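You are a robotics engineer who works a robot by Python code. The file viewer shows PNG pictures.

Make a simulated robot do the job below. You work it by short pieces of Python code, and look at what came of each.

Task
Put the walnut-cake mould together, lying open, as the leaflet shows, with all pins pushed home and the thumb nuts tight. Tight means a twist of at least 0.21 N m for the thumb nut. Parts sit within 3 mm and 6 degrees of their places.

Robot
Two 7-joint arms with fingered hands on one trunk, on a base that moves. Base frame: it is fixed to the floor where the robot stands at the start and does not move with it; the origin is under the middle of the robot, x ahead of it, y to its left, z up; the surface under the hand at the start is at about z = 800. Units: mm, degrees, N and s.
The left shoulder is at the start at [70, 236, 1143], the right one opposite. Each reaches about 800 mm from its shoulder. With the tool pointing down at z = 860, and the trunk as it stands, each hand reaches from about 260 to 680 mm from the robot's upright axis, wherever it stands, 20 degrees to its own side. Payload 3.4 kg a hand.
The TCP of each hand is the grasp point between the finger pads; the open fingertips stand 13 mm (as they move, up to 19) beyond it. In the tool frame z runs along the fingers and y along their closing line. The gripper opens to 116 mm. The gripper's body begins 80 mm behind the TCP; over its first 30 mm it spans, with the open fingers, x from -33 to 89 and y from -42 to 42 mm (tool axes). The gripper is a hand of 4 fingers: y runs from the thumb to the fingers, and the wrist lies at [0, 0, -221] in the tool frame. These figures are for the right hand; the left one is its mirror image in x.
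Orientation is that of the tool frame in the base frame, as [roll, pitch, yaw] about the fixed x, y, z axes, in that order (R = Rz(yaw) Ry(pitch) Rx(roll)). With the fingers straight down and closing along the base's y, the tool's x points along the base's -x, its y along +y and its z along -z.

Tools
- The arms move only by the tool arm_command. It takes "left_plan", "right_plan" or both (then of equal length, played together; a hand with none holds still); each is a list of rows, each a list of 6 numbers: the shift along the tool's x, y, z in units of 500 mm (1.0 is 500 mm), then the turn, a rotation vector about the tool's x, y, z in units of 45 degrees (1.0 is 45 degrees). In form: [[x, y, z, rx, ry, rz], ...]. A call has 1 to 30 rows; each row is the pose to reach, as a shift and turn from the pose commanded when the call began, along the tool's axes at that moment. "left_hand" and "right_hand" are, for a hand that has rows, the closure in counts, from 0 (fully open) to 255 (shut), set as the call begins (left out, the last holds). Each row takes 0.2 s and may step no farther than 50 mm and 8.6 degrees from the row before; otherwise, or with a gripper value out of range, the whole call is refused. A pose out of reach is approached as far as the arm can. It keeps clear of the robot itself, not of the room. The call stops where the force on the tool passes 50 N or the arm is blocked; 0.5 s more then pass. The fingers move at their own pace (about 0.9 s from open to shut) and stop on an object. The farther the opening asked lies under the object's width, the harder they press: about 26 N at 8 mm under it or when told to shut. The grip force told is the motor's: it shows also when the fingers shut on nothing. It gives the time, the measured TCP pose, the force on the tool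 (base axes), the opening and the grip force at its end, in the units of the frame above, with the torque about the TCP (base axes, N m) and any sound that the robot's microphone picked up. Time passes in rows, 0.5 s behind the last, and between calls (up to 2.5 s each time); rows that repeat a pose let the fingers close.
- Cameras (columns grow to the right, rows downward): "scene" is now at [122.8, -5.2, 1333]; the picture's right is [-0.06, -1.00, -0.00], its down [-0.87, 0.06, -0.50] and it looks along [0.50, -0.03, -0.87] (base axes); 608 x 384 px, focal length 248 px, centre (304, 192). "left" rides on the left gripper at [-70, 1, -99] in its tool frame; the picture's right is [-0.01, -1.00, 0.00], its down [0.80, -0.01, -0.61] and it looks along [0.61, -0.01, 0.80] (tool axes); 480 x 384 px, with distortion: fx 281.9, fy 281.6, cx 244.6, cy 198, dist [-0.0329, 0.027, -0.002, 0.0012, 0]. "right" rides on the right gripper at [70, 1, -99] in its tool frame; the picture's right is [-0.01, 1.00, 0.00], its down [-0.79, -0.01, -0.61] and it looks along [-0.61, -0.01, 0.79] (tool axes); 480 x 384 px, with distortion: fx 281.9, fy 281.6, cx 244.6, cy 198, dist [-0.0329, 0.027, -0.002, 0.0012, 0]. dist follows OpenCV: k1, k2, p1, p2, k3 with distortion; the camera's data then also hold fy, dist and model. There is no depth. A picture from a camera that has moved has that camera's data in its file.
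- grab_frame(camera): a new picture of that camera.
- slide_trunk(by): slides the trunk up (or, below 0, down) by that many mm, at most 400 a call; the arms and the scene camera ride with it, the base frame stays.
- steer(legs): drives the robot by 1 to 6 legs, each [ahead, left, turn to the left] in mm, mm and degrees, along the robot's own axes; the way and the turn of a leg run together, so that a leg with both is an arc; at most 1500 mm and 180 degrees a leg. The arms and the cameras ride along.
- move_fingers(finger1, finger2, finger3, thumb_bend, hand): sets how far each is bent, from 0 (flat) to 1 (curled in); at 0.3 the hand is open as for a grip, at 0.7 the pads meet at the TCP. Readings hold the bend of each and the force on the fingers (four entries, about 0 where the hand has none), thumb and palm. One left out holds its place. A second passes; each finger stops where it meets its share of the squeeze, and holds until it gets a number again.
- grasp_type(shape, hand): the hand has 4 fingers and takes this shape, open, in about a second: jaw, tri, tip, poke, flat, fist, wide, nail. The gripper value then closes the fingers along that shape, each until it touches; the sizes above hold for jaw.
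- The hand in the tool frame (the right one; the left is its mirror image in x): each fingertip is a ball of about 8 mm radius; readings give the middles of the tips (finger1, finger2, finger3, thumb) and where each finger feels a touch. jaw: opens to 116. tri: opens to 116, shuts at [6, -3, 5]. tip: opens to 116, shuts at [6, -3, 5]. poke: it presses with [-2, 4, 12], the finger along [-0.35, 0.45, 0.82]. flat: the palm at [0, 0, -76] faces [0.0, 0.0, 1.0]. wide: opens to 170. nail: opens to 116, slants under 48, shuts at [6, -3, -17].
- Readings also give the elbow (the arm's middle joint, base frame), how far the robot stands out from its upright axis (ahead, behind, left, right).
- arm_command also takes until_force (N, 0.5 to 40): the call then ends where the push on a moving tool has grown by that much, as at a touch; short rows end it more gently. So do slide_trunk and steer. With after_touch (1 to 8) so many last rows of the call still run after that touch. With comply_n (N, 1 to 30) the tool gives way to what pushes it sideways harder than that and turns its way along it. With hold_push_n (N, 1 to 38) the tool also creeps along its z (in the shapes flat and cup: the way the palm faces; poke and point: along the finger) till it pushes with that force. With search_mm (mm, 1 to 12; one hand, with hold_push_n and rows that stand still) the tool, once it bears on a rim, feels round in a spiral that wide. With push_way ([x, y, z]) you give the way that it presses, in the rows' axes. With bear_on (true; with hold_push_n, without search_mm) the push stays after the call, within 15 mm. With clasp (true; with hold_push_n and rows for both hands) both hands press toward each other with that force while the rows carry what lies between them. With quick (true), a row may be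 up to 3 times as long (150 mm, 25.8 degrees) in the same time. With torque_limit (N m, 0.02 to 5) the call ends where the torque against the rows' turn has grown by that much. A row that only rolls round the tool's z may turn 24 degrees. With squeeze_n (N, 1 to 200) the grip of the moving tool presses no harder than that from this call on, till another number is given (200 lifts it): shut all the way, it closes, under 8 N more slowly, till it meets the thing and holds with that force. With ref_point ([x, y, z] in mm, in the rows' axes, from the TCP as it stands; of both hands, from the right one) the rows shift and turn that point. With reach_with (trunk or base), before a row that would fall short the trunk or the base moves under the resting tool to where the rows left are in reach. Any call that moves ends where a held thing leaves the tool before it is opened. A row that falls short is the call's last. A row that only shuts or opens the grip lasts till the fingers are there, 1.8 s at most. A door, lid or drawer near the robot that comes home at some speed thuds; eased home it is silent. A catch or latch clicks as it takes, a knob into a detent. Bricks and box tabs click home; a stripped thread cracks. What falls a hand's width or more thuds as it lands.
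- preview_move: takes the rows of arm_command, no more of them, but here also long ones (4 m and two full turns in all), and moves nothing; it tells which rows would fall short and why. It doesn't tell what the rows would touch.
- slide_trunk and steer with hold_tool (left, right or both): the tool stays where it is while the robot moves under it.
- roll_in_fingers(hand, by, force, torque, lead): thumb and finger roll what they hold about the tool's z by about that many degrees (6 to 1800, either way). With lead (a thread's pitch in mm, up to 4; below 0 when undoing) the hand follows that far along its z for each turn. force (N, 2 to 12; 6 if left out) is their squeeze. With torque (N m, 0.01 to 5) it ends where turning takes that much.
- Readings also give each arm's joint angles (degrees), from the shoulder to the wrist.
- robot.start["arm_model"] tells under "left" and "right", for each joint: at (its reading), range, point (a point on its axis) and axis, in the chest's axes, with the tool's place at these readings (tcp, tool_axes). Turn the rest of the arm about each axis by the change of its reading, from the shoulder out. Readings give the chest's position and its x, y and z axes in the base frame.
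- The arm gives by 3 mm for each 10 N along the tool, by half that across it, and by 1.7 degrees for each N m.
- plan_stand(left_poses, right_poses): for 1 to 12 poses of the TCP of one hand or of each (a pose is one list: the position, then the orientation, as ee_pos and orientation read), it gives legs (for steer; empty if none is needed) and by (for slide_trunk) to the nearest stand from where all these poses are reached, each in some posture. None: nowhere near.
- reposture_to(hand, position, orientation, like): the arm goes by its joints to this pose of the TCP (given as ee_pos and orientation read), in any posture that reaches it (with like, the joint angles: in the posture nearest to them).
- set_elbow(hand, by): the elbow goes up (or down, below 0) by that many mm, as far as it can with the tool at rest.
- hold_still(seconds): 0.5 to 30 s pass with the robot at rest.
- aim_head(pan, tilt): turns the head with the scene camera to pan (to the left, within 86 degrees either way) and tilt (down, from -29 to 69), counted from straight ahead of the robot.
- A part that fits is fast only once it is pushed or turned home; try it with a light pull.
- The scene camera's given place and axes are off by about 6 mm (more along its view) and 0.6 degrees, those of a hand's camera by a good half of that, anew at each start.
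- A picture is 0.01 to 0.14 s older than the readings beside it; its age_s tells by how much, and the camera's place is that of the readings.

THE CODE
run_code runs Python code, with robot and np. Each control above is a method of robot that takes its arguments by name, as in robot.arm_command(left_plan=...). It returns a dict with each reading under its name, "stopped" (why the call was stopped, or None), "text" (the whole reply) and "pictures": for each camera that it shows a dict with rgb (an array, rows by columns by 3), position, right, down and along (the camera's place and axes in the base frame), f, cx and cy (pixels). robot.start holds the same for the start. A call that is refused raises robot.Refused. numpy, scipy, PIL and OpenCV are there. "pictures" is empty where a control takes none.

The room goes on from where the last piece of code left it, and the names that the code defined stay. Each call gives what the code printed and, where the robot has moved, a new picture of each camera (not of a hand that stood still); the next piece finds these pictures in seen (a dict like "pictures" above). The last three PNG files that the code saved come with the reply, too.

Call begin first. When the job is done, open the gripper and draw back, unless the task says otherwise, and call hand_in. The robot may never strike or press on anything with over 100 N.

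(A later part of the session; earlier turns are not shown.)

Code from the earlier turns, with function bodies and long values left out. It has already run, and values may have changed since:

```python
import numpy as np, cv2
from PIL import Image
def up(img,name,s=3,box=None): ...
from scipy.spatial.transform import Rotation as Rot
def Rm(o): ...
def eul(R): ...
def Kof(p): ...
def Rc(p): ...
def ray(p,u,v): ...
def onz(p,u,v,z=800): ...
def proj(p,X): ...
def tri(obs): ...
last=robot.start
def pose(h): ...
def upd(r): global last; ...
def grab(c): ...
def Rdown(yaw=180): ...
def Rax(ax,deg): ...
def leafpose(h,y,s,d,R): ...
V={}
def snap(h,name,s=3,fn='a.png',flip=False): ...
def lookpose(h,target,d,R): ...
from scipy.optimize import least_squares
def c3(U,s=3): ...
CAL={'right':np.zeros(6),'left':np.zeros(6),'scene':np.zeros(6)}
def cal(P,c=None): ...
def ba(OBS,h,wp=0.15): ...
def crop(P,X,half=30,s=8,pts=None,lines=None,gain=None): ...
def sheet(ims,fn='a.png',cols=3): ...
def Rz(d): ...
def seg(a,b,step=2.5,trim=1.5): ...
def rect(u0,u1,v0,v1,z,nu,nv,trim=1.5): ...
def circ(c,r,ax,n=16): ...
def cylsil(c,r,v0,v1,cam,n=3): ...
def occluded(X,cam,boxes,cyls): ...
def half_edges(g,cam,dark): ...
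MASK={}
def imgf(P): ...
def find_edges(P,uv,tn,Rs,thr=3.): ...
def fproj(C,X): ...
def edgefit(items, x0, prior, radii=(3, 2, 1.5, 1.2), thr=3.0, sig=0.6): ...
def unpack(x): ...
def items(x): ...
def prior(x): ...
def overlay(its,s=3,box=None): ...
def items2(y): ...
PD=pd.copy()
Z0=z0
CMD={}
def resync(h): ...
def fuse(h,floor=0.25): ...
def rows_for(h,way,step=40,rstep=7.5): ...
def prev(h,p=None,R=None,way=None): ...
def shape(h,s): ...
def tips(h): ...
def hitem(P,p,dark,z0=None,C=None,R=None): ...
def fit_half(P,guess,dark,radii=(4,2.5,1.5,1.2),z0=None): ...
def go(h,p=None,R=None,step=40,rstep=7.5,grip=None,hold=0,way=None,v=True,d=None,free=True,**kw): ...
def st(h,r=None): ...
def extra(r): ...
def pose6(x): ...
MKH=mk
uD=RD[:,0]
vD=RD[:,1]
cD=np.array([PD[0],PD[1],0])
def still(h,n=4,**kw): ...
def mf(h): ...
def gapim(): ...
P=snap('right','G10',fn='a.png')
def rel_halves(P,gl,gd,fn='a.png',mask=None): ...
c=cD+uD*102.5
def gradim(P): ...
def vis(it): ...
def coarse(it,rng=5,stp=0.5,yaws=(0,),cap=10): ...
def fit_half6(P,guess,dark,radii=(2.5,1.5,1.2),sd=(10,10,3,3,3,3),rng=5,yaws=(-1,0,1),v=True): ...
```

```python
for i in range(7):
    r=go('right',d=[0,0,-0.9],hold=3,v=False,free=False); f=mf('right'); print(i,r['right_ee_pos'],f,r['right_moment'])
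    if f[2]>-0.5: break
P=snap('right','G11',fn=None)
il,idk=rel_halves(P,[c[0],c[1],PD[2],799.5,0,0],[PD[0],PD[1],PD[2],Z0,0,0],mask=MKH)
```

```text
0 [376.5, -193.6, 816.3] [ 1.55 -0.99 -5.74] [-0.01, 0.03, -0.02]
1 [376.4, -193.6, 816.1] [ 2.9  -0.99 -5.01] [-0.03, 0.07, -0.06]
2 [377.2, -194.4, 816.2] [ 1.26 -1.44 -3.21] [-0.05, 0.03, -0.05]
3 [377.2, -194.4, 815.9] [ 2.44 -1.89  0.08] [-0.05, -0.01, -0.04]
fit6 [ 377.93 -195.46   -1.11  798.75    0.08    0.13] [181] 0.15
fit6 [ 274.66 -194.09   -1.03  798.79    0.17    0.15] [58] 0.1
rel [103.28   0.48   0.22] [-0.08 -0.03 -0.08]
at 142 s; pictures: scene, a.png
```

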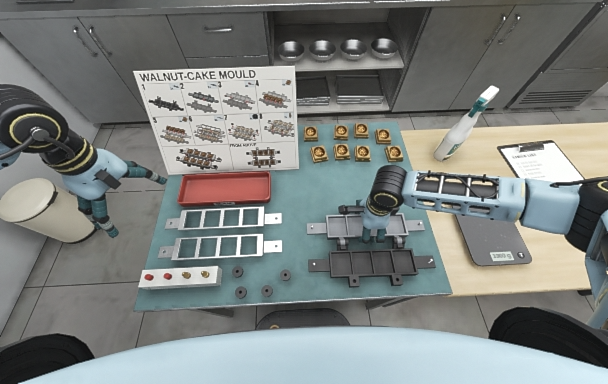

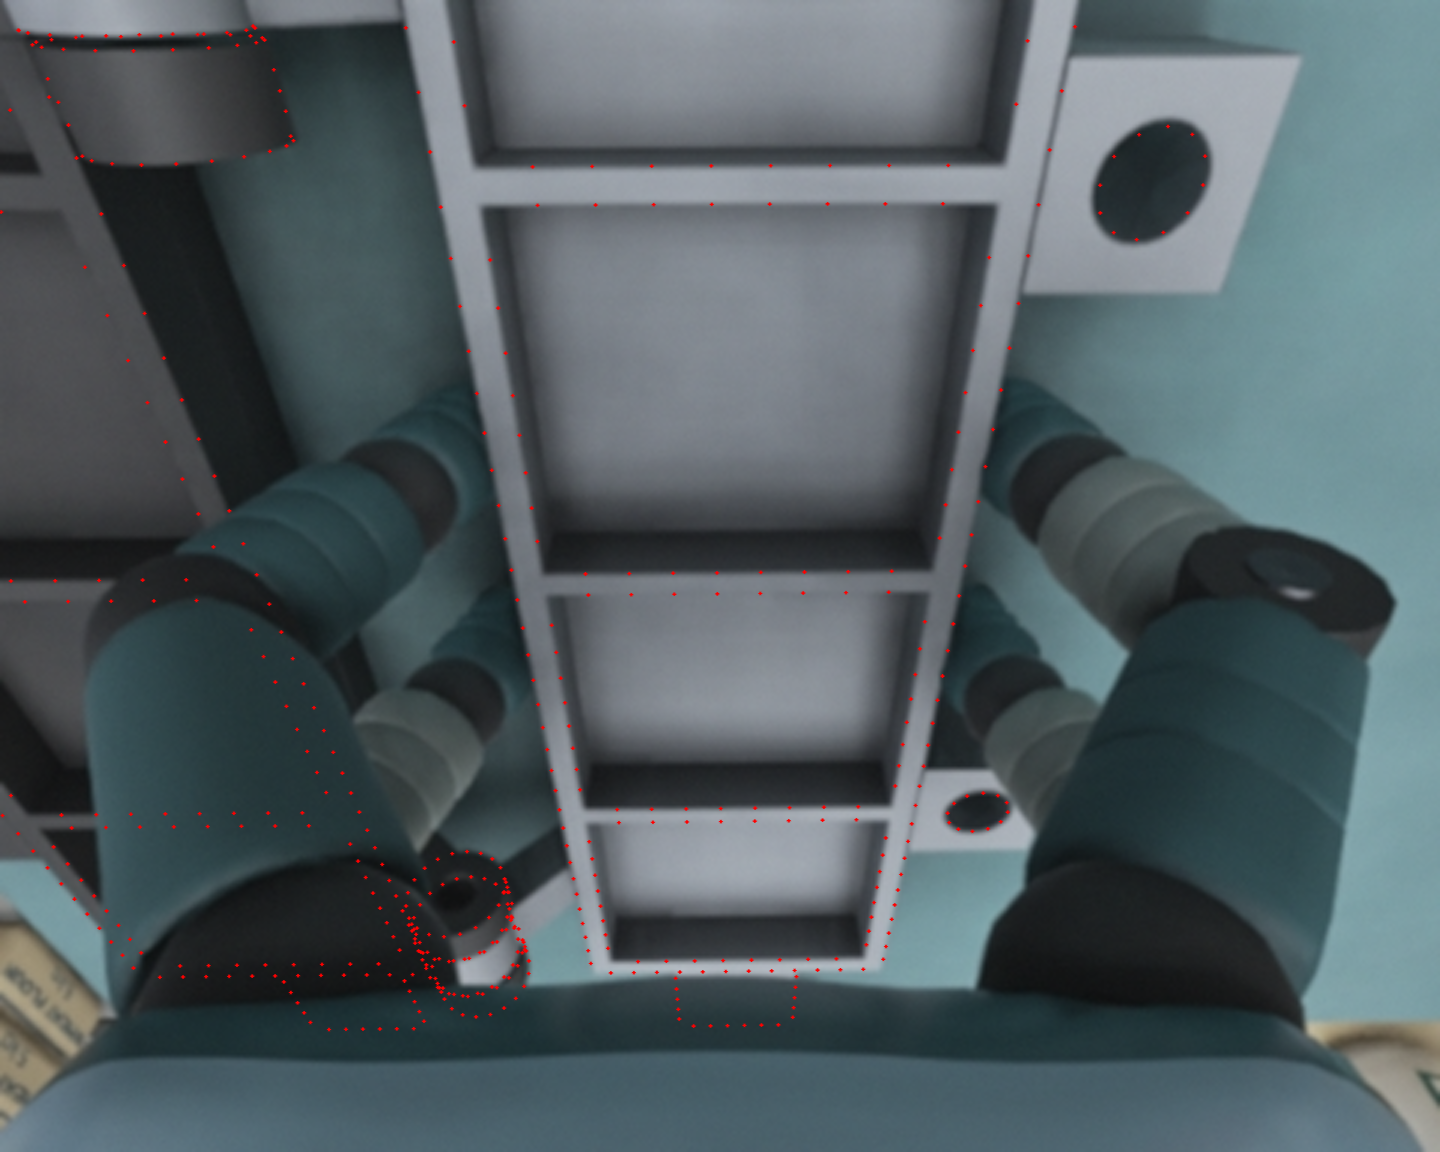

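```python
def relq():
    P=snap('right','G12',fn=None); P['mask']=MKH
    xl,il=fit_half6(P,[c[0],c[1],PD[2],799.3,0,0],False,v=False,yaws=(0,))
    xd,idk=fit_half6(P,[PD[0],PD[1],PD[2],Z0,0,0],True,sd=(5,5,1,2,.3,.3),v=False,yaws=(0,))
    rel=idk[3].T@(il[4]-idk[4]); print('rel',rel,eul(idk[3].T@il[3])); return rel
ims=[gapim()]
for i in range(5):
    r=go('right',d=uD*0.45-vD*0.1+[0,0,0.25 if i<2 else 0],hold=3,v=False,free=False); print(mf('right'))
    rel=relq(); ims.append(gapim())
    if rel[0]>103.75: break
sheet(ims)
```

```text
[ 3.05 -1.75 -0.02]
rel [103.29   0.48   0.21] [-0.09 -0.05 -0.06]
[ 0.65 -1.2  -1.45]
rel [103.26   0.45   0.22] [-0.12 -0.05 -0.08]
[ 0.56  1.11 -1.9 ]
rel [103.27   0.46   0.22] [-0.13 -0.06 -0.03]
[-1.77  2.41 -2.02]
rel [103.28   0.47   0.22] [-0.12 -0.11 -0.05]
[-1.96  1.9  -1.99]
rel [103.27   0.47   0.22] [-0.14 -0.12 -0.02]
at 146 s; pictures: scene, a.png
```

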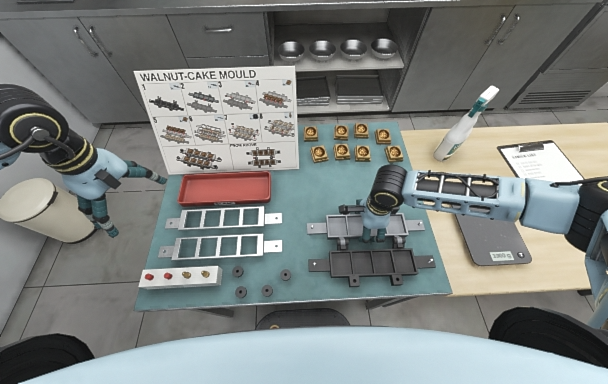

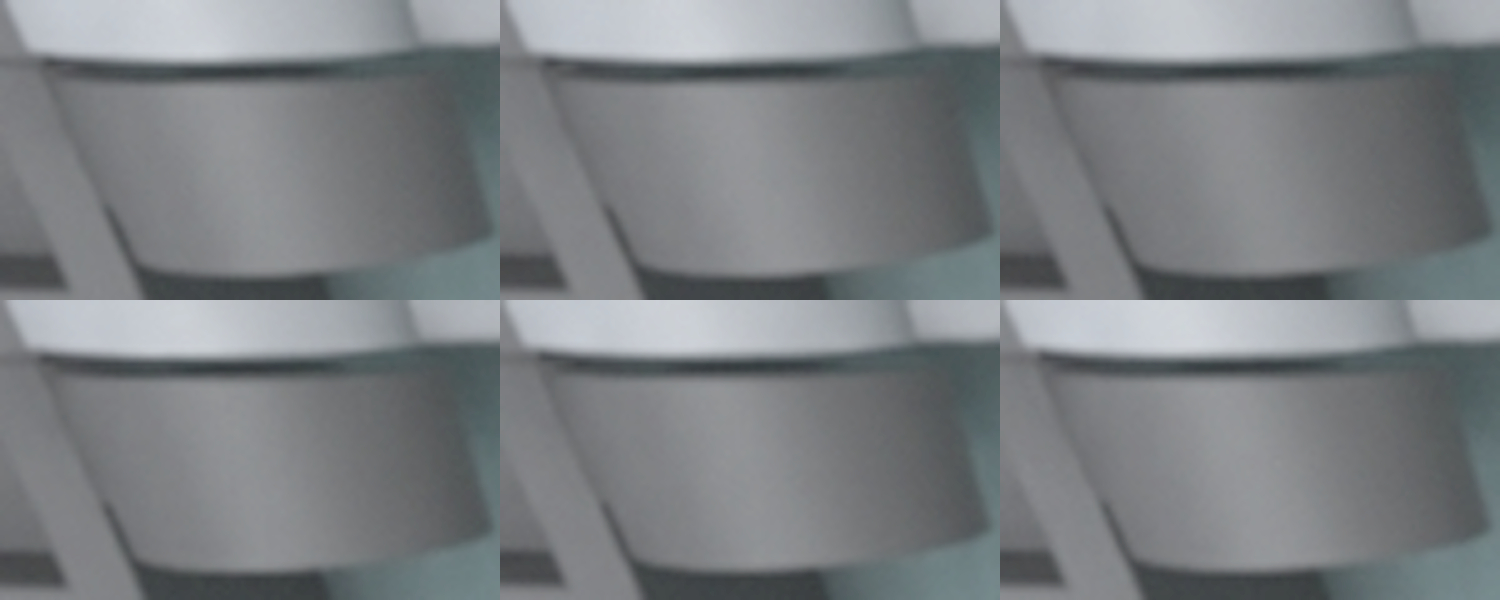

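```python
ims=[]
for i in range(9):
    r=go('right',d=uD*0.3+vD*(0.2 if i<2 else 0),hold=3,v=False,free=False); print(mf('right'))
    rel=relq(); ims.append(gapim())
    if rel[0]>103.75: break
sheet(ims)
```

```text
[-2.69  1.65  0.42]
rel [103.27   0.44   0.22] [-0.13 -0.03 -0.06]
[-4.62  0.07  1.07]
rel [103.36   0.5    0.42] [-0.04 -0.02 -0.1 ]
[-3.25  0.94 -1.21]
rel [104.25   0.17   0.23] [-0.04 -0.05 -0.11]
at 149 s; pictures: scene, a.png
```

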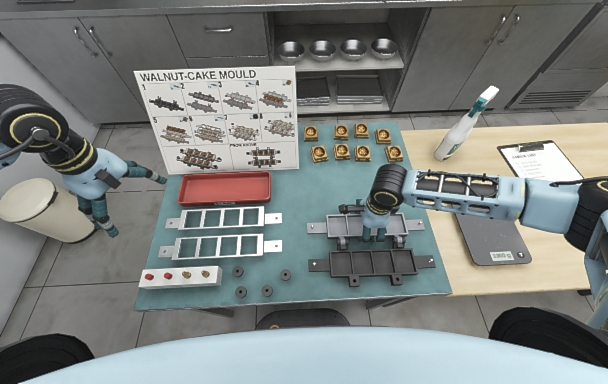

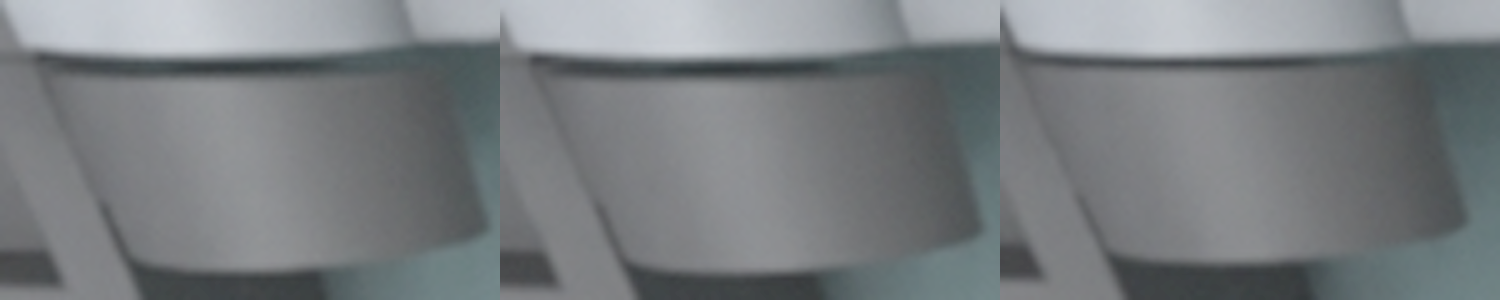

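```python
r=go('right',d=-uD*1.2+[0,0,-0.3],hold=3,v=False,free=False); print(mf('right')); relq()
r=go('right',grip=85,hold=3); relq()
r=go('right',d=[0,0,50],step=10)
r=go('right',[330,-60,900],Rdown(90),grip=0)
P=snap('right','H1',fn=None)
c=cD+uD*104
il,idk=rel_halves(P,[c[0],c[1],PD[2],799.3,0,0],[PD[0],PD[1],PD[2],Z0,0,0])
```

```text
[-0.63 -0.33 -1.28]
rel [104.22   0.18   0.21] [-0.07 -0.06 -0.07]
r t 152.3 pos [ 378.7 -193.6  816.3] ori [179.6   0.   89.1] F [0.4, 0.6, 0.5] M [0.03, 0.01, 0.02] gap 77.2 ff 0.1
  >> left_mean force: [0.13, -0.02, 0.08]
  >> right_mean force: [0.03, -0.58, -1.0]
rel [104.22   0.15   0.21] [-0.08 -0.1  -0.08]
r t 153.8 pos [ 377.  -191.8  862.8] ori [179.5  -0.1  89.1] F [-0.8, -0.4, 0.0] M [-0.04, 0.03, 0.0] gap 77.2 ff 0.1
r t 155.2 pos [328.7 -61.3 900.1] ori [179.9   0.2  89.6] F [-0.5, 0.3, 0.3] M [-0.03, 0.02, 0.0] gap 115.9 ff 0.0
fit6 [ 379.6  -195.27   -1.03  798.07    0.05    0.1 ] [315] 0.12
fit6 [ 275.36 -193.73   -1.06  797.81    0.04    0.02] [339] 0.15
rel [104.26   0.4    0.3 ] [0.02 0.08 0.03]
at 155 s; pictures: scene, right, a.png
```

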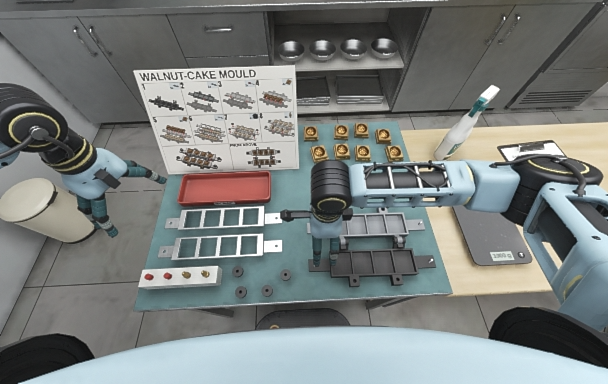

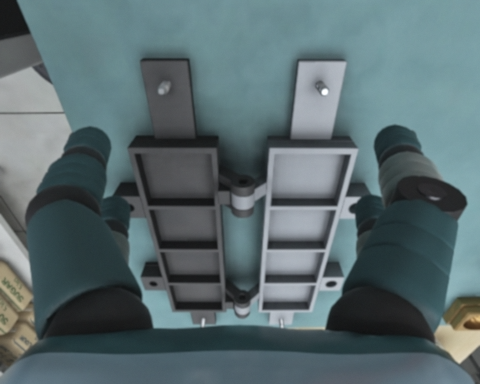

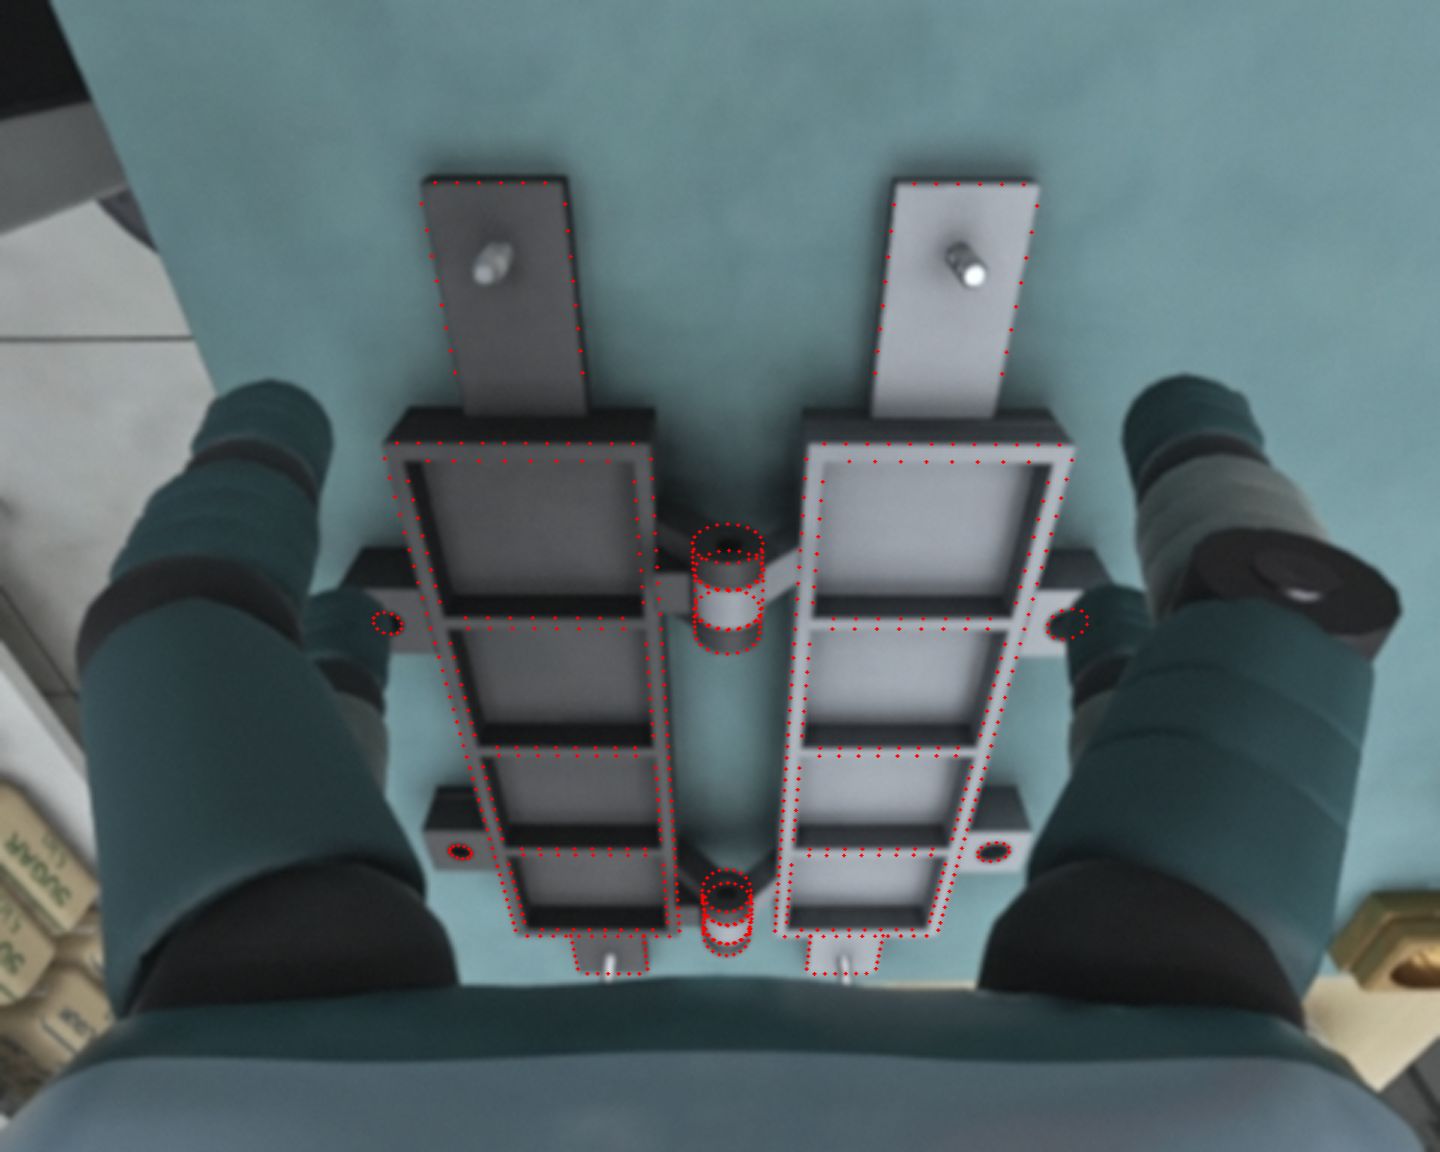

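```python
OL={
'f2_fP':dict(L3=(424,402),L4=(249,233),L1=(1255,101)),
'f2_fM':dict(L3=(1131,412),L4=(1049,241),L1=(1017,811)),
'f2_nM':dict(L3=(1118,588),L4=(1035,444),L1=(861,809)),
'f2_nP':dict(L3=(430,577),L1=(974,98)),
'f2_hP':dict(L3=(353,489),L4=(188,344),L5=(268.7*3+1,17.5*3+1)),
'f2_hM':dict(L4=(1124,353),L1=(914,821)),
'f1_fP':dict(L3=(432,647),L1=(860,96)),
'f1_nP':dict(L3=(437,809),L1=(579,93),L2=(367,133)),
'f1_fM':dict(L4=(1030,523),L1=(797,810)),
'f1_nM':dict(L4=(1017,705),L1=(641,809)),
'f1_hM':dict(L4=(1101,604),L1=(719,820),L2=(1408,405)),
'nut1':dict(L1=(531,662),L2=(982,497),L3=(907,893),L4=(810,791)),
'nut2':dict(L1=(393,686),L2=(932,635),L3=(933,1017),L4=(839,926)),
'nut3':dict(L1=(431,803),L4=(1022,926)),
'gp1':dict(L1=(355,443),L2=(547,515),L3=(579,1009),L4=(423,906)),
'gp2':dict(L1=(402,610),L2=(746,577),L3=(723,1010),L4=(584,907)),
'hp2':dict(L1=(316,192),L2=(348,414),L3=(447,979)),
'blk_fM':dict(L1=(527,611),L2=(872,467),L3=(798,903),L4=(679,795)),
}
CAL['left'],PTL=ba(OL,'left')
print(onz(cal(V['L2']),*c3((117,337)),PTL['hp2'][2]),onz(cal(V['L1']),*c3((537,873)),PTL['nut1'][2]))
```

```text
before 0.9209096880432086
after 0.2751441971920825 [-1.26  0.35 -3.93 -0.18 -0.18 -0.37]
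f2_fP [445.28 328.34 831.84] {'L3': [0.0, -0.5], 'L4': [-0.3, 0.0], 'L1': [-0.3, 0.1]}
f2_fM [445.69  97.47 831.44] {'L3': [-0.1, -0.6], 'L4': [-0.1, -0.1], 'L1': [-0.8, 0.3]}
f2_nM [387.81  97.08 830.61] {'L3': [-0.1, -0.8], 'L4': [-0.1, 0.2], 'L1': [-0.5, 0.3]}
f2_nP [387.4  328.24 831.78] {'L3': [-0.1, -0.1], 'L1': [-0.1, 0.0]}
f2_hP [416.2  362.86 809.88] {'L3': [-0.0, -0.2], 'L4': [-0.1, 0.5], 'L5': [0.2, -0.0]}
f2_hM [417.05  62.9  809.15] {'L4': [0.1, 0.2], 'L1': [0.3, -0.1]}
f1_fP [363.76 328.29 832.19] {'L3': [-0.2, -0.3], 'L1': [-0.2, 0.1]}
f1_nP [306.04 328.1  831.7 ] {'L3': [0.4, -0.2], 'L1': [-0.1, 0.1], 'L2': [-0.3, 0.0]}
f1_fM [364.34  96.96 830.83] {'L4': [-0.0, -0.1], 'L1': [-0.1, 0.0]}
f1_nM [306.45  96.81 830.86] {'L4': [0.0, 0.2], 'L1': [0.2, -0.1]}
f1_hM [335.22  63.61 809.87] {'L4': [0.0, 0.4], 'L1': [0.1, -0.1], 'L2': [0.1, -0.1]}
nut1 [272.14 160.81 820.21] {'L1': [0.3, -0.4], 'L2': [0.3, 0.3], 'L3': [0.2, -0.3], 'L4': [-0.3, 0.4]}
nut2 [222.91 149.16 820.82] {'L1': [0.2, -0.2], 'L2': [0.0, 0.4], 'L3': [-0.0, -0.3], 'L4': [-0.0, 0.3]}
nut3 [222.8   85.38 820.16] {'L1': [0.5, -0.2], 'L4': [0.0, 0.4]}
gp1 [261.43 271.08 876.94] {'L1': [-0.2, 0.0], 'L2': [0.2, -0.2], 'L3': [0.2, -0.1], 'L4': [-0.3, 0.2]}
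gp2 [261.19 227.25 876.18] {'L1': [0.3, -0.3], 'L2': [0.3, -0.1], 'L3': [0.4, 0.1], 'L4': [-0.4, 0.5]}
hp2 [261.19 315.65 863.76] {'L1': [0.2, -0.1], 'L2': [-0.0, -0.1], 'L3': [0.2, 0.7]}
blk_fM [281.3  203.08 845.97] {'L1': [-0.1, -0.1], 'L2': [0.3, 0.1], 'L3': [0.1, -0.5], 'L4': [-0.3, 0.4]}
sd [0.43 0.79 0.46 0.11 0.09 0.07]
[261.33 359.68 863.76] [257.82  39.35 820.21]
at 155 s; pictures: none, as the robot has not moved
```

```python
r=go('right',[400,-330,1020],Rdown(120))
def Rzx(z,x):
    z=np.array(z,float);z/=np.linalg.norm(z);x=np.array(x,float);x-=z*(x@z);x/=np.linalg.norm(x); return np.c_[x,np.cross(z,x),z]
TH=np.radians(70)
Rpick=Rzx([0,-np.sin(TH),-np.cos(TH)],[0,0,-1])
FAR={'left':np.array([19,0,4.5]),'right':np.array([-19,0,4.5])}
NEAR={'left':np.array([-19,0,4.5]),'right':np.array([19,0,4.5])}
pin1=np.array([261.3,359.7,856.5])
ppick=pin1-Rpick@FAR['left']; print(ppick,eul(Rpick))
resync('left')
r=go('left',[340,380,1000],Rdown(160)); print(last['left_joint angles'])
prev('left',way=[([300,400,980],Rdown(120)),(ppick+[0,30,60],Rpick),(ppick,Rpick)])
r=robot.plan_stand(left_poses=[list(ppick)+list(eul(Rpick))]); print(r['text'])
```

```text
r t 157.3 pos [ 399.8 -330.1 1019.6] ori [179.7  -0.3 120. ] F [0.2, 0.1, 0.1] M [0.01, -0.02, -0.03] gap 115.9 ff 0.0
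[261.3  357.43 875.89] [-180.   70.   90.]
l t 159.9 pos [339.3 379.4 999.7] ori [-179.9   -0.2  160. ] F [-0.5, 0.9, 0.2] M [0.03, 0.03, 0.03] gap 115.7 ff 0.0
[55.3, 96.4, -69.2, 127.0, -95.4, 76.9, -78.1]
left hand would fall short: row 4, 5 (row 4: joint 7 at its end (1 is at the shoulder); short by 28.0 mm and 37.0 degrees; another posture of the arm reaches the last pose; with reach_with the robot looks for a place from which the rows are in reach)
legs: []
by: -100.0
at 160 s; pictures: scene, right, left
```

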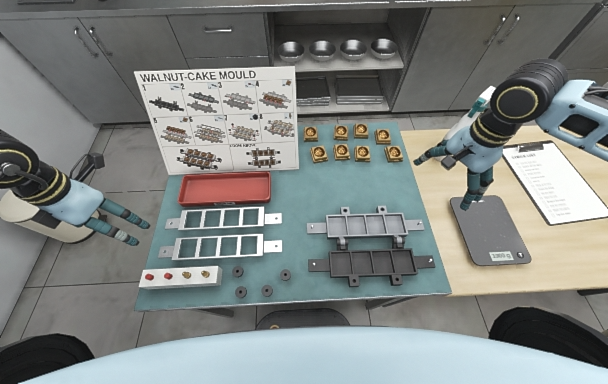

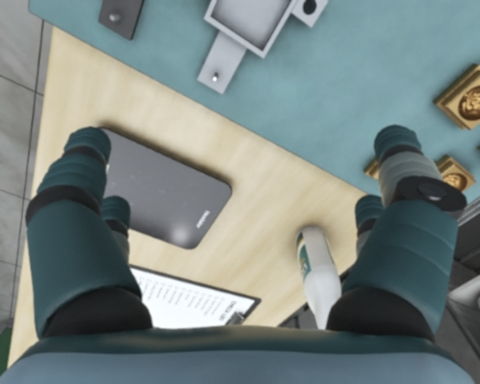

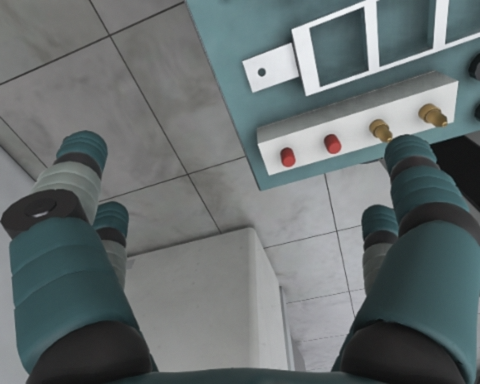

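```python
AM=robot.start['arm_model']
def fk(h,q,elb=False):
    m=AM[h]; R=np.eye(3); t=np.zeros(3); pts=[]
    for i in range(7):
        p=np.array(m['point'][i]); pts.append(R@p+t); Ri=Rax(m['axis'][i],q[i]-m['at'][i])
        t=t+R@(p-Ri@p); R=R@Ri
    o=(R@np.array(m['tcp'])+t, R@np.array(m['tool_axes']).T)
    return o+(pts,) if elb else o
def fkw(h,q,base):
    p,R=fk(h,q); B=Rz(base[3]); return B@p+np.array(base[:3]),B@R
def curbase():
    c=last['chest position']; a=np.array(last['chest axes']); return [c[0],c[1],c[2],np.degrees(np.arctan2(a[0][1],a[0][0]))]
for h in('left','right'):
    p,R=fkw(h,last[h+'_joint angles'],curbase()); print(p,last[h+'_ee_pos'],eul(R),last[h+'_orientation'])
def ik(h,p,R,base,q0,lim=True):
    rg=np.array(AM[h]['range']); lo=rg[:,0].copy();hi=rg[:,1].copy()
    if not lim: lo[6]=-400;hi[6]=400
    q0=np.clip(q0,lo+.1,hi-.1); mid=rg.mean(1); hw=(rg[:,1]-rg[:,0])/2
    def f(q):
        pp,RR=fkw(h,q,base)
        return np.r_[pp-p,np.degrees(Rot.from_matrix(RR.T@R).as_rotvec())*3,(q-q0)*0.01,((q-mid)/hw)[:6]**5*0.5]
    s=least_squares(f,q0,bounds=(lo,hi),max_nfev=40); return s.x,np.linalg.norm(s.fun[:6])
def Rp(phi,h='left',th=TH):
    z=[np.sin(th)*np.cos(np.radians(phi)),np.sin(th)*np.sin(np.radians(phi)),-np.cos(th)]
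    return Rzx(z,[0,0,-1] if h=='left' else [0,0,1])
def Rins(f,h='left',th=TH):
    f=np.array(f,float); z=f*np.cos(th)+np.array([0,0,-np.sin(th)])
    return Rzx(z,f if h=='left' else -f)
q0=np.array(last['left_joint angles'])
for base in ([0,0,1283,0],[0,0,1200,0],[-150,0,1200,0],[-150,-100,1200,0],[-100,-250,1200,0]):
    print(base)
    for phi in(-90,-60,-45,-20,0,30):
        R=Rp(phi); q,e=ik('left',pin1-R@FAR['left'],R,base,q0,False); print('  pick',phi,np.round(q),round(e,1))
    for nm,f,v in(('y+',-vD,110),('y-',vD,-110)):
        R=Rins(f); q,e=ik('left',cD+uD*52+vD*v+[0,0,831]-R@FAR['left'],R,base,np.r_[q0[:6],60 if nm=='y+' else -90],False); print('  ins',nm,np.round(q),round(e,1))
```

```text
[ 336.99  379.46 1001.22] [339.3, 379.4, 999.7] [179.98   0.11 159.98] [-179.9, -0.2, 160.0]
[ 396.77 -330.11 1021.23] [399.7, -329.6, 1019.2] [179.66   0.16 119.99] [179.7, 0.0, 119.9]
[0, 0, 1283, 0]
  pick -90 [   6.   76.  -58.   70.  -19.   82. -234.] 0.0
  pick -60 [  17.   88.  -91.   87.   24.   63. -255.] 0.0
  pick -45 [  20.   90. -102.   96. -135.  -60.  -88.] 0.0
  pick -20 [  13.   88. -103.  109. -101.  -65. -111.] 0.0
  pick 0 [  28.   81. -122.  116.  -77.  -79. -124.] 0.1
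  pick 30 [  67.   37. -147.  122. -164.  115.   75.] 71.0
  ins y+ [  56.   19.  -99.   97. -124.   56.   83.] 0.0
  ins y- [  44.  -23.  -90.   58. -140.   70.  -97.] 131.2
[0, 0, 1200, 0]
  pick -90 [  42.   93.  -94.   88.  -13.   79. -231.] 0.0
  pick -60 [  78.  112. -133.  104.   -3.   58. -231.] 0.1
  pick -45 [  83.  123. -139.  112.   -0.   47. -232.] 0.0
  pick -20 [  43.  110. -125.  126. -112.  -52. -107.] 0.0
  pick 0 [  33.  101. -123.  134.  -83.  -70. -127.] 0.1
  pick 30 [  94.  147. -142.  144. -164.   20.  -41.] 98.9
  ins y+ [  65.   21.  -97.  109. -117.   63.   89.] 0.0
  ins y- [  57.  -23.  -90.   65. -126.   77.  -93.] 125.0
[-150, 0, 1200, 0]
  pick -90 [  33.   64.  -54.   56.  -33.   93. -210.] 0.0
  pick -60 [  30.   87.  -76.   87.    6.   55. -222.] 0.0
  pick -45 [  32.   93.  -84.  100. -152.  -41.  -57.] 0.0
  pick -20 [  39.   97.  -98.  118.  -94.  -34. -107.] 0.0
  pick 0 [ 111.  125. -147.  130. -164.   11.  -45.] 46.8
  pick 30 [  93.   43. -147.  126. -164.  104.   57.] 45.4
  ins y+ [  62.   11.  -81.   72. -106.   68.   57.] 0.0
  ins y- [  65.  -23.  -90.   50. -122.   65. -107.] 147.1
[-150, -100, 1200, 0]
  pick -90 [  52.   52.  -76.   11.  -31.  114. -225.] 15.7
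  pick -60 [  19.   79.  -58.   59.   -3.   76. -216.] 0.0
  pick -45 [  36.   90.  -88.   77.   21.   59. -227.] 0.0
  pick -20 [  38.   99.  -96.  101. -119.  -40.  -76.] 0.0
  pick 0 [  41.  100. -101.  114.  -74.  -41. -113.] 0.0
  pick 30 [ 128.  147. -147.  128. -164.   30.  -51.] 58.3
  ins y+ [  60.   29.  -78.   86. -104.   69.   51.] 0.0
  ins y- [  67.  -23.  -90.   46. -120.   78. -111.] 88.8
[-100, -250, 1200, 0]
  pick -90 [  52.   66.  -91.   11.  -21.  110. -234.] 78.7
  pick -60 [  41.   67. -107.   11.   24.  103. -222.] 34.9
  pick -45 [  33.   67. -101.   11.   32.   99. -217.] 8.8
  pick -20 [  29.   93.  -96.   65. -131.  -65.  -52.] 0.0
  pick 0 [  41.  102. -107.   88. -106.  -48.  -71.] 0.0
  pick 30 [ 130.  147. -142.  107. -164.   12.  -53.] 10.7
  ins y+ [ 52.  58. -74. 104. -97.  66.  40.] 0.0
  ins y- [  69.  -19.  -96.   48. -113.   97. -111.] 0.0
at 160 s; pictures: none, as the robot has not moved
```

```python
def jpath(h,p,R,qguess,n=12,pr=True):
    base=curbase(); q0=np.array(last[h+'_joint angles']); q1,e=ik(h,np.array(p,float),R,base,np.array(qguess,float))
    if pr: print('target q',np.round(q1),round(e,1))
    p0,R0=CMD[h][:2]; way=[]
    for s in np.linspace(0,1,n+1)[1:]:
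        _,Rs=fkw(h,q0+(q1-q0)*s,base); way.append((p0+(np.array(p)-p0)*s,Rs if s<1 else R))
    return way
def runway(h,way,chunk=4,**kw):
    for i in range(0,len(way),chunk):
        r=go(h,way=way[i:i+chunk],v=False,**kw)
        if r.get('stopped') or any('out of reach' in k for k in r): print('interrupted at',i); return r
    st(h); print(last[h+'_joint angles']); return r
r=go('left',[380,330,1000],Rdown(270)); print(last['left_joint angles'])
w=jpath('left',ppick+[0,20,90],Rpick,[20,80,-70,85,-19,82,126])
for p,R in w: print(p,R[:,2],R[:,0])
```

```text
l t 163.5 pos [ 378.9  329.6 1000. ] ori [179.9  -0.2 -90.1] F [-0.3, -0.1, -0.2] M [0.03, -0.02, -0.02] gap 115.7 ff 0.0
[53.9, 82.0, -63.7, 123.0, -99.0, 84.5, 40.2]
target q [ 19.  93. -72.  84. -11.  83. 127.] 0.0
[369.77 333.83 997.16] [-0.14 -0.09 -0.99] [ 0.21 -0.98  0.06]
[359.91 337.79 994.32] [-0.25 -0.18 -0.95] [ 0.42 -0.9   0.06]
[350.05 341.76 991.47] [-0.35 -0.28 -0.89] [ 0.61 -0.79  0.01]
[340.19 345.72 988.63] [-0.42 -0.39 -0.82] [ 0.76 -0.64 -0.08]
[330.33 349.68 985.79] [-0.45 -0.49 -0.75] [ 0.86 -0.47 -0.21]
[320.47 353.65 982.95] [-0.46 -0.59 -0.66] [ 0.89 -0.29 -0.35]
[310.61 357.61 980.1 ] [-0.44 -0.68 -0.58] [ 0.86 -0.11 -0.5 ]
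[300.74 361.58 977.26] [-0.39 -0.77 -0.51] [ 0.76  0.05 -0.65]
[290.88 365.54 974.42] [-0.31 -0.84 -0.45] [ 0.61  0.18 -0.77]
[281.02 369.5  971.58] [-0.22 -0.89 -0.4 ] [ 0.43  0.28 -0.86]
[271.16 373.47 968.74] [-0.12 -0.92 -0.36] [ 0.22  0.33 -0.92]
[261.3  377.43 965.89] [ 0.   -0.94 -0.34] [ 0.    0.34 -0.94]
at 164 s; pictures: scene, left
```

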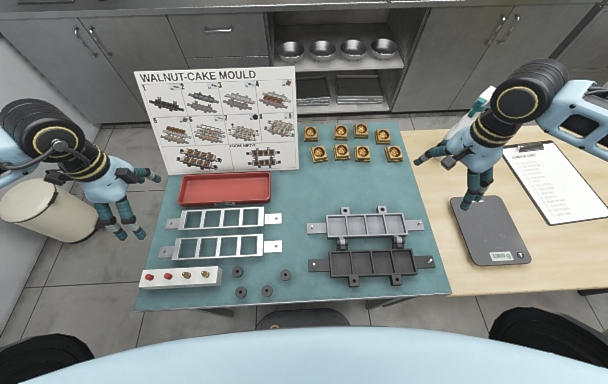

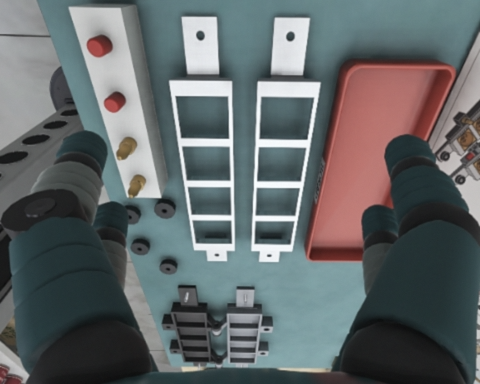

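```python
V['L6']=dict(seen['left'],tcp=np.array(last['left_ee_pos']),ori=np.array(last['left_orientation']),hand='left')
r=runway('left',w,chunk=6)
P=snap('left','L7',fn='a.png')
shape('left','tip')
r=go('left',ppick+[0,25,35],Rpick,grip=170)
P=snap('left','L8',fn='b.png')
print(last['left_joint angles'],tips('left'))
```

```text
l t 171.2 pos [261.1 378.1 965.6] ori [179.7  70.   90. ] F [0.3, 0.8, 0.3] M [0.03, 0.02, 0.0] gap 115.7 ff 0.1
[32.5, 94.2, -84.6, 85.4, -11.8, 82.6, 127.6]
l t 173.0 pos [260.  382.4 909.5] ori [179.5  70.1  89.5] F [0.3, -1.3, -0.1] M [0.01, 0.0, -0.01] gap 66.7 ff 0.0
[29.4, 83.9, -86.4, 73.1, -11.0, 84.0, 122.1] [[-19.5  41.3   5.4]
 [ 19.5  41.1   4.8]
 [ 19.5 -42.3   5.4]
 [-19.5 -39.7   3.8]]
at 173 s; pictures: scene, left, a.png, b.png
```

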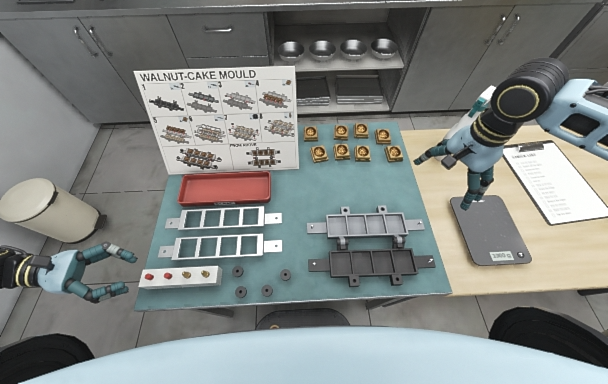

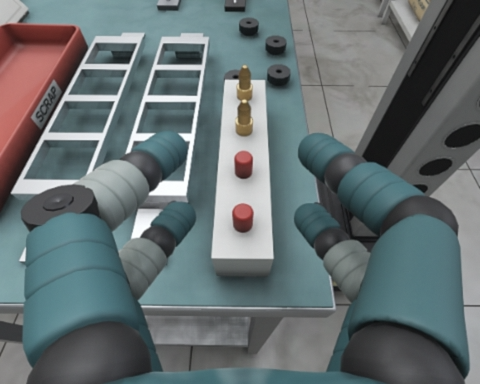

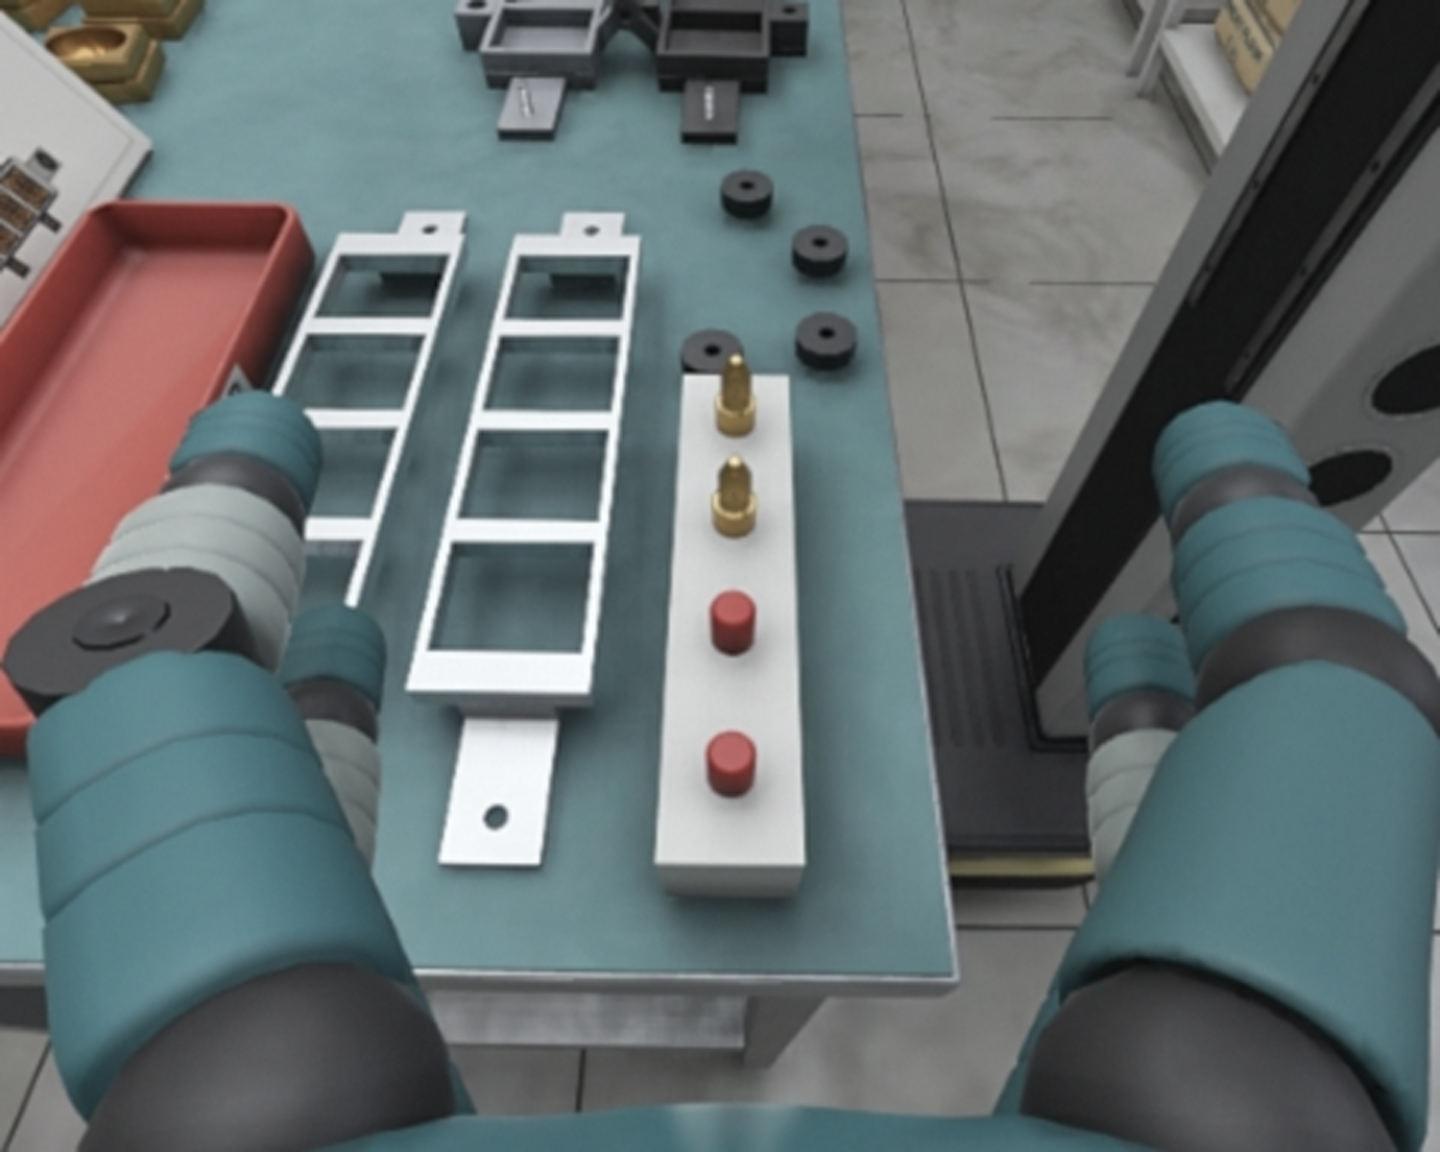

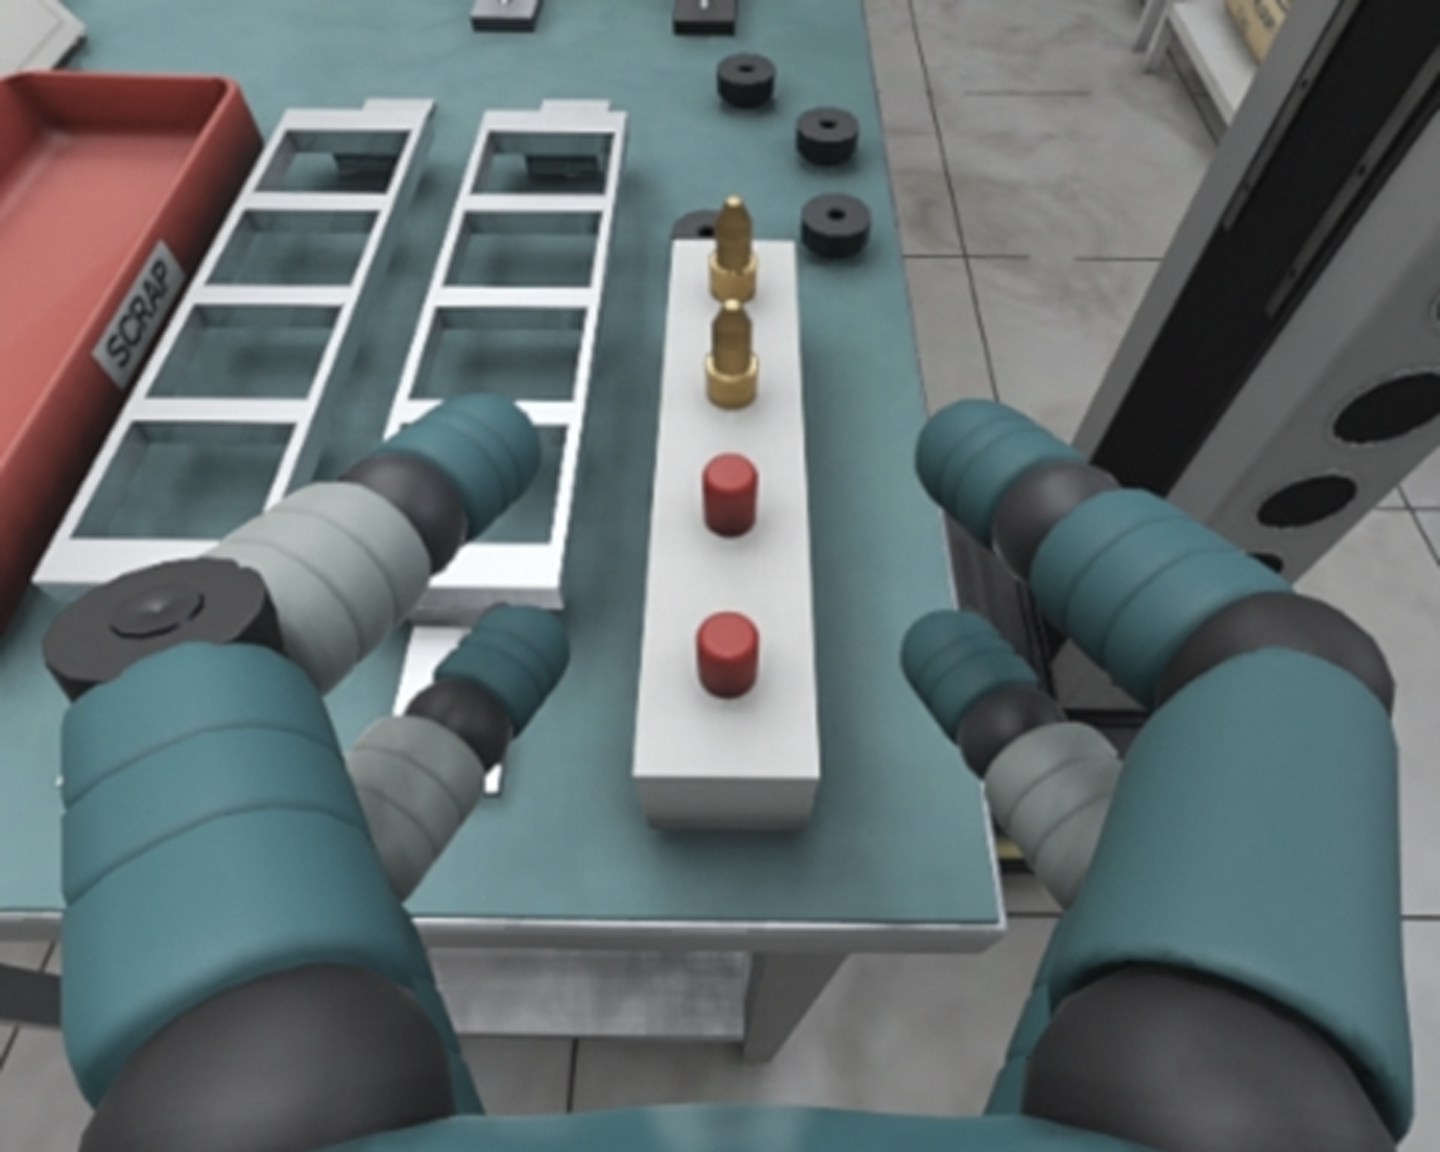

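```python
OL['gp1'].update(L7=(735,461),L8=(731,304)); OL['gp2'].update(L7=(736,358),L8=(733,201))
OL['hp2'].update(L7=(732,608),L8=(730,471)); OL['hp1']=dict(L2=(117,337),L7=(731,752),L8=(728,636))
OL['nut2'].update(L7=(827,333),L8=(836,214)); OL['nut3'].update(L7=(820,243),L8=(828,124)); OL['nut1'].update(L7=(712,350))
OL['nut4']=dict(L1=(537,873),L7=(746,185),L8=(745,68))
OL['f1_nP'].update(L7=(592,692)); OL['f1_fP'].update(L7=(406,689)); OL['f1_nM'].update(L7=(641,237),L8=(627,113)); OL['f1_fM'].update(L7=(514,236),L8=(484,111))
OL['f2_fP'].update(L8=(32,579)); OL['f2_nM'].update(L7=(465,234)); OL['f2_fM'].update(L7=(337,233),L8=(288,108)); OL['f1_hM'].update(L7=(591,230)); OL['f2_hM'].update(L7=(429,229))
OL['blk_fM'].update(L7=(683,375),L8=(673,240))
CAL['left'],PTL=ba(OL,'left')
def ring(c,r,ax=[0,0,1],n=32):
    ax=np.array(ax,float);ax/=np.linalg.norm(ax); e1=np.cross(ax,[1,0.3,0.2]);e1/=np.linalg.norm(e1);e2=np.cross(ax,e1); a=np.linspace(0,2*np.pi,n)
    return np.array(c)+r*(np.cos(a)[:,None]*e1+np.sin(a)[:,None]*e2)
h1=PTL['hp1']
sheet([crop(V[k],h1-[0,0,9],25,10,lines=[ring(h1-[0,0,1],6.5),ring([h1[0],h1[1],846],6.5)]) for k in('L2','L7','L8')])
```

```text
before 1.2305932301107303
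after 0.3881339989025754 [-0.   -3.76 -1.92 -0.38 -0.12 -0.42]
f2_fP [448.81 329.29 823.97] {'L3': [-0.6, -0.9], 'L4': [0.1, 0.3], 'L1': [-0.2, 0.2], 'L8': [-0.0, 0.0]}
f2_fM [449.5   94.15 824.11] {'L3': [-0.5, -1.0], 'L4': [0.2, 0.1], 'L1': [-0.8, -0.0], 'L7': [0.6, 0.2], 'L8': [-0.4, -0.5]}
f2_nM [390.4   93.89 824.07] {'L3': [-0.4, -0.9], 'L4': [0.3, 0.6], 'L1': [-0.4, 0.4], 'L7': [-0.4, 0.2]}
f2_nP [389.74 329.06 823.38] {'L3': [-0.3, -0.4], 'L1': [-0.3, 0.1]}
f2_hP [418.51 362.62 804.87] {'L3': [-0.2, 0.0], 'L4': [0.0, 1.0], 'L5': [0.9, -0.2]}
f2_hM [420.18  59.87 803.03] {'L4': [0.1, 0.3], 'L1': [0.5, 0.1], 'L7': [0.1, 0.2]}
f1_fP [365.52 329.02 824.15] {'L3': [-0.4, -0.5], 'L1': [-0.4, 0.4], 'L7': [-0.2, 0.3]}
f1_nP [306.37 328.67 823.28] {'L3': [0.5, -0.3], 'L1': [-0.6, 0.4], 'L2': [-0.3, 0.0], 'L7': [-0.7, 0.5]}
f1_fM [366.85  93.8  823.61] {'L4': [-0.0, -0.1], 'L1': [0.2, -0.3], 'L7': [0.1, 0.0], 'L8': [0.3, -0.4]}
f1_nM [307.55  93.21 823.19] {'L4': [0.2, 0.3], 'L1': [0.3, -0.5], 'L7': [-0.2, 0.2], 'L8': [0.1, -0.5]}
f1_hM [336.93  60.32 803.63] {'L4': [-0.0, 0.8], 'L1': [0.2, 0.1], 'L2': [0.2, -0.3], 'L7': [-0.0, 0.3]}
nut1 [272.53 158.34 813.27] {'L1': [0.2, -0.0], 'L2': [0.1, 0.2], 'L3': [-0.1, -0.4], 'L4': [0.1, 0.8], 'L7': [-0.2, 0.3]}
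nut2 [221.98 146.1  813.12] {'L1': [0.1, -0.2], 'L2': [-0.2, 0.2], 'L3': [-0.2, -0.5], 'L4': [0.5, 0.5], 'L7': [-0.4, 0.3], 'L8': [0.2, -0.4]}
nut3 [222.25  81.6  813.  ] {'L1': [0.4, -0.3], 'L4': [0.1, 0.6], 'L7': [-0.3, 0.3], 'L8': [0.0, -0.2]}
gp1 [261.3  270.76 869.86] {'L1': [-0.1, 0.0], 'L2': [-0.4, -0.8], 'L3': [-0.2, -0.5], 'L4': [0.5, 0.4], 'L7': [-0.2, -0.0], 'L8': [0.8, -0.7]}
gp2 [261.46 226.05 869.81] {'L1': [0.6, 0.1], 'L2': [-0.1, -0.5], 'L3': [-0.0, -0.1], 'L4': [0.0, 0.8], 'L7': [-0.1, 0.8], 'L8': [0.6, -0.7]}
hp2 [261.11 316.03 856.66] {'L1': [0.3, 0.4], 'L2': [-0.4, -0.5], 'L3': [-0.0, 0.4], 'L7': [0.2, 0.1], 'L8': [0.5, -0.0]}
blk_fM [281.85 201.38 839.13] {'L1': [-0.0, 0.2], 'L2': [0.0, -0.2], 'L3': [-0.3, -0.7], 'L4': [0.1, 0.7], 'L7': [-0.1, 0.3], 'L8': [0.2, -0.2]}
hp1 [260.93 360.96 856.15] {'L2': [-0.0, -0.4], 'L7': [-0.1, 0.4], 'L8': [0.5, -0.5]}
nut4 [258.25  34.29 812.95] {'L1': [0.2, -0.0], 'L7': [-0.0, 0.4], 'L8': [0.3, -0.4]}
sd [0.26 0.23 0.3  0.04 0.05 0.06]
at 173 s; pictures: a.png
```

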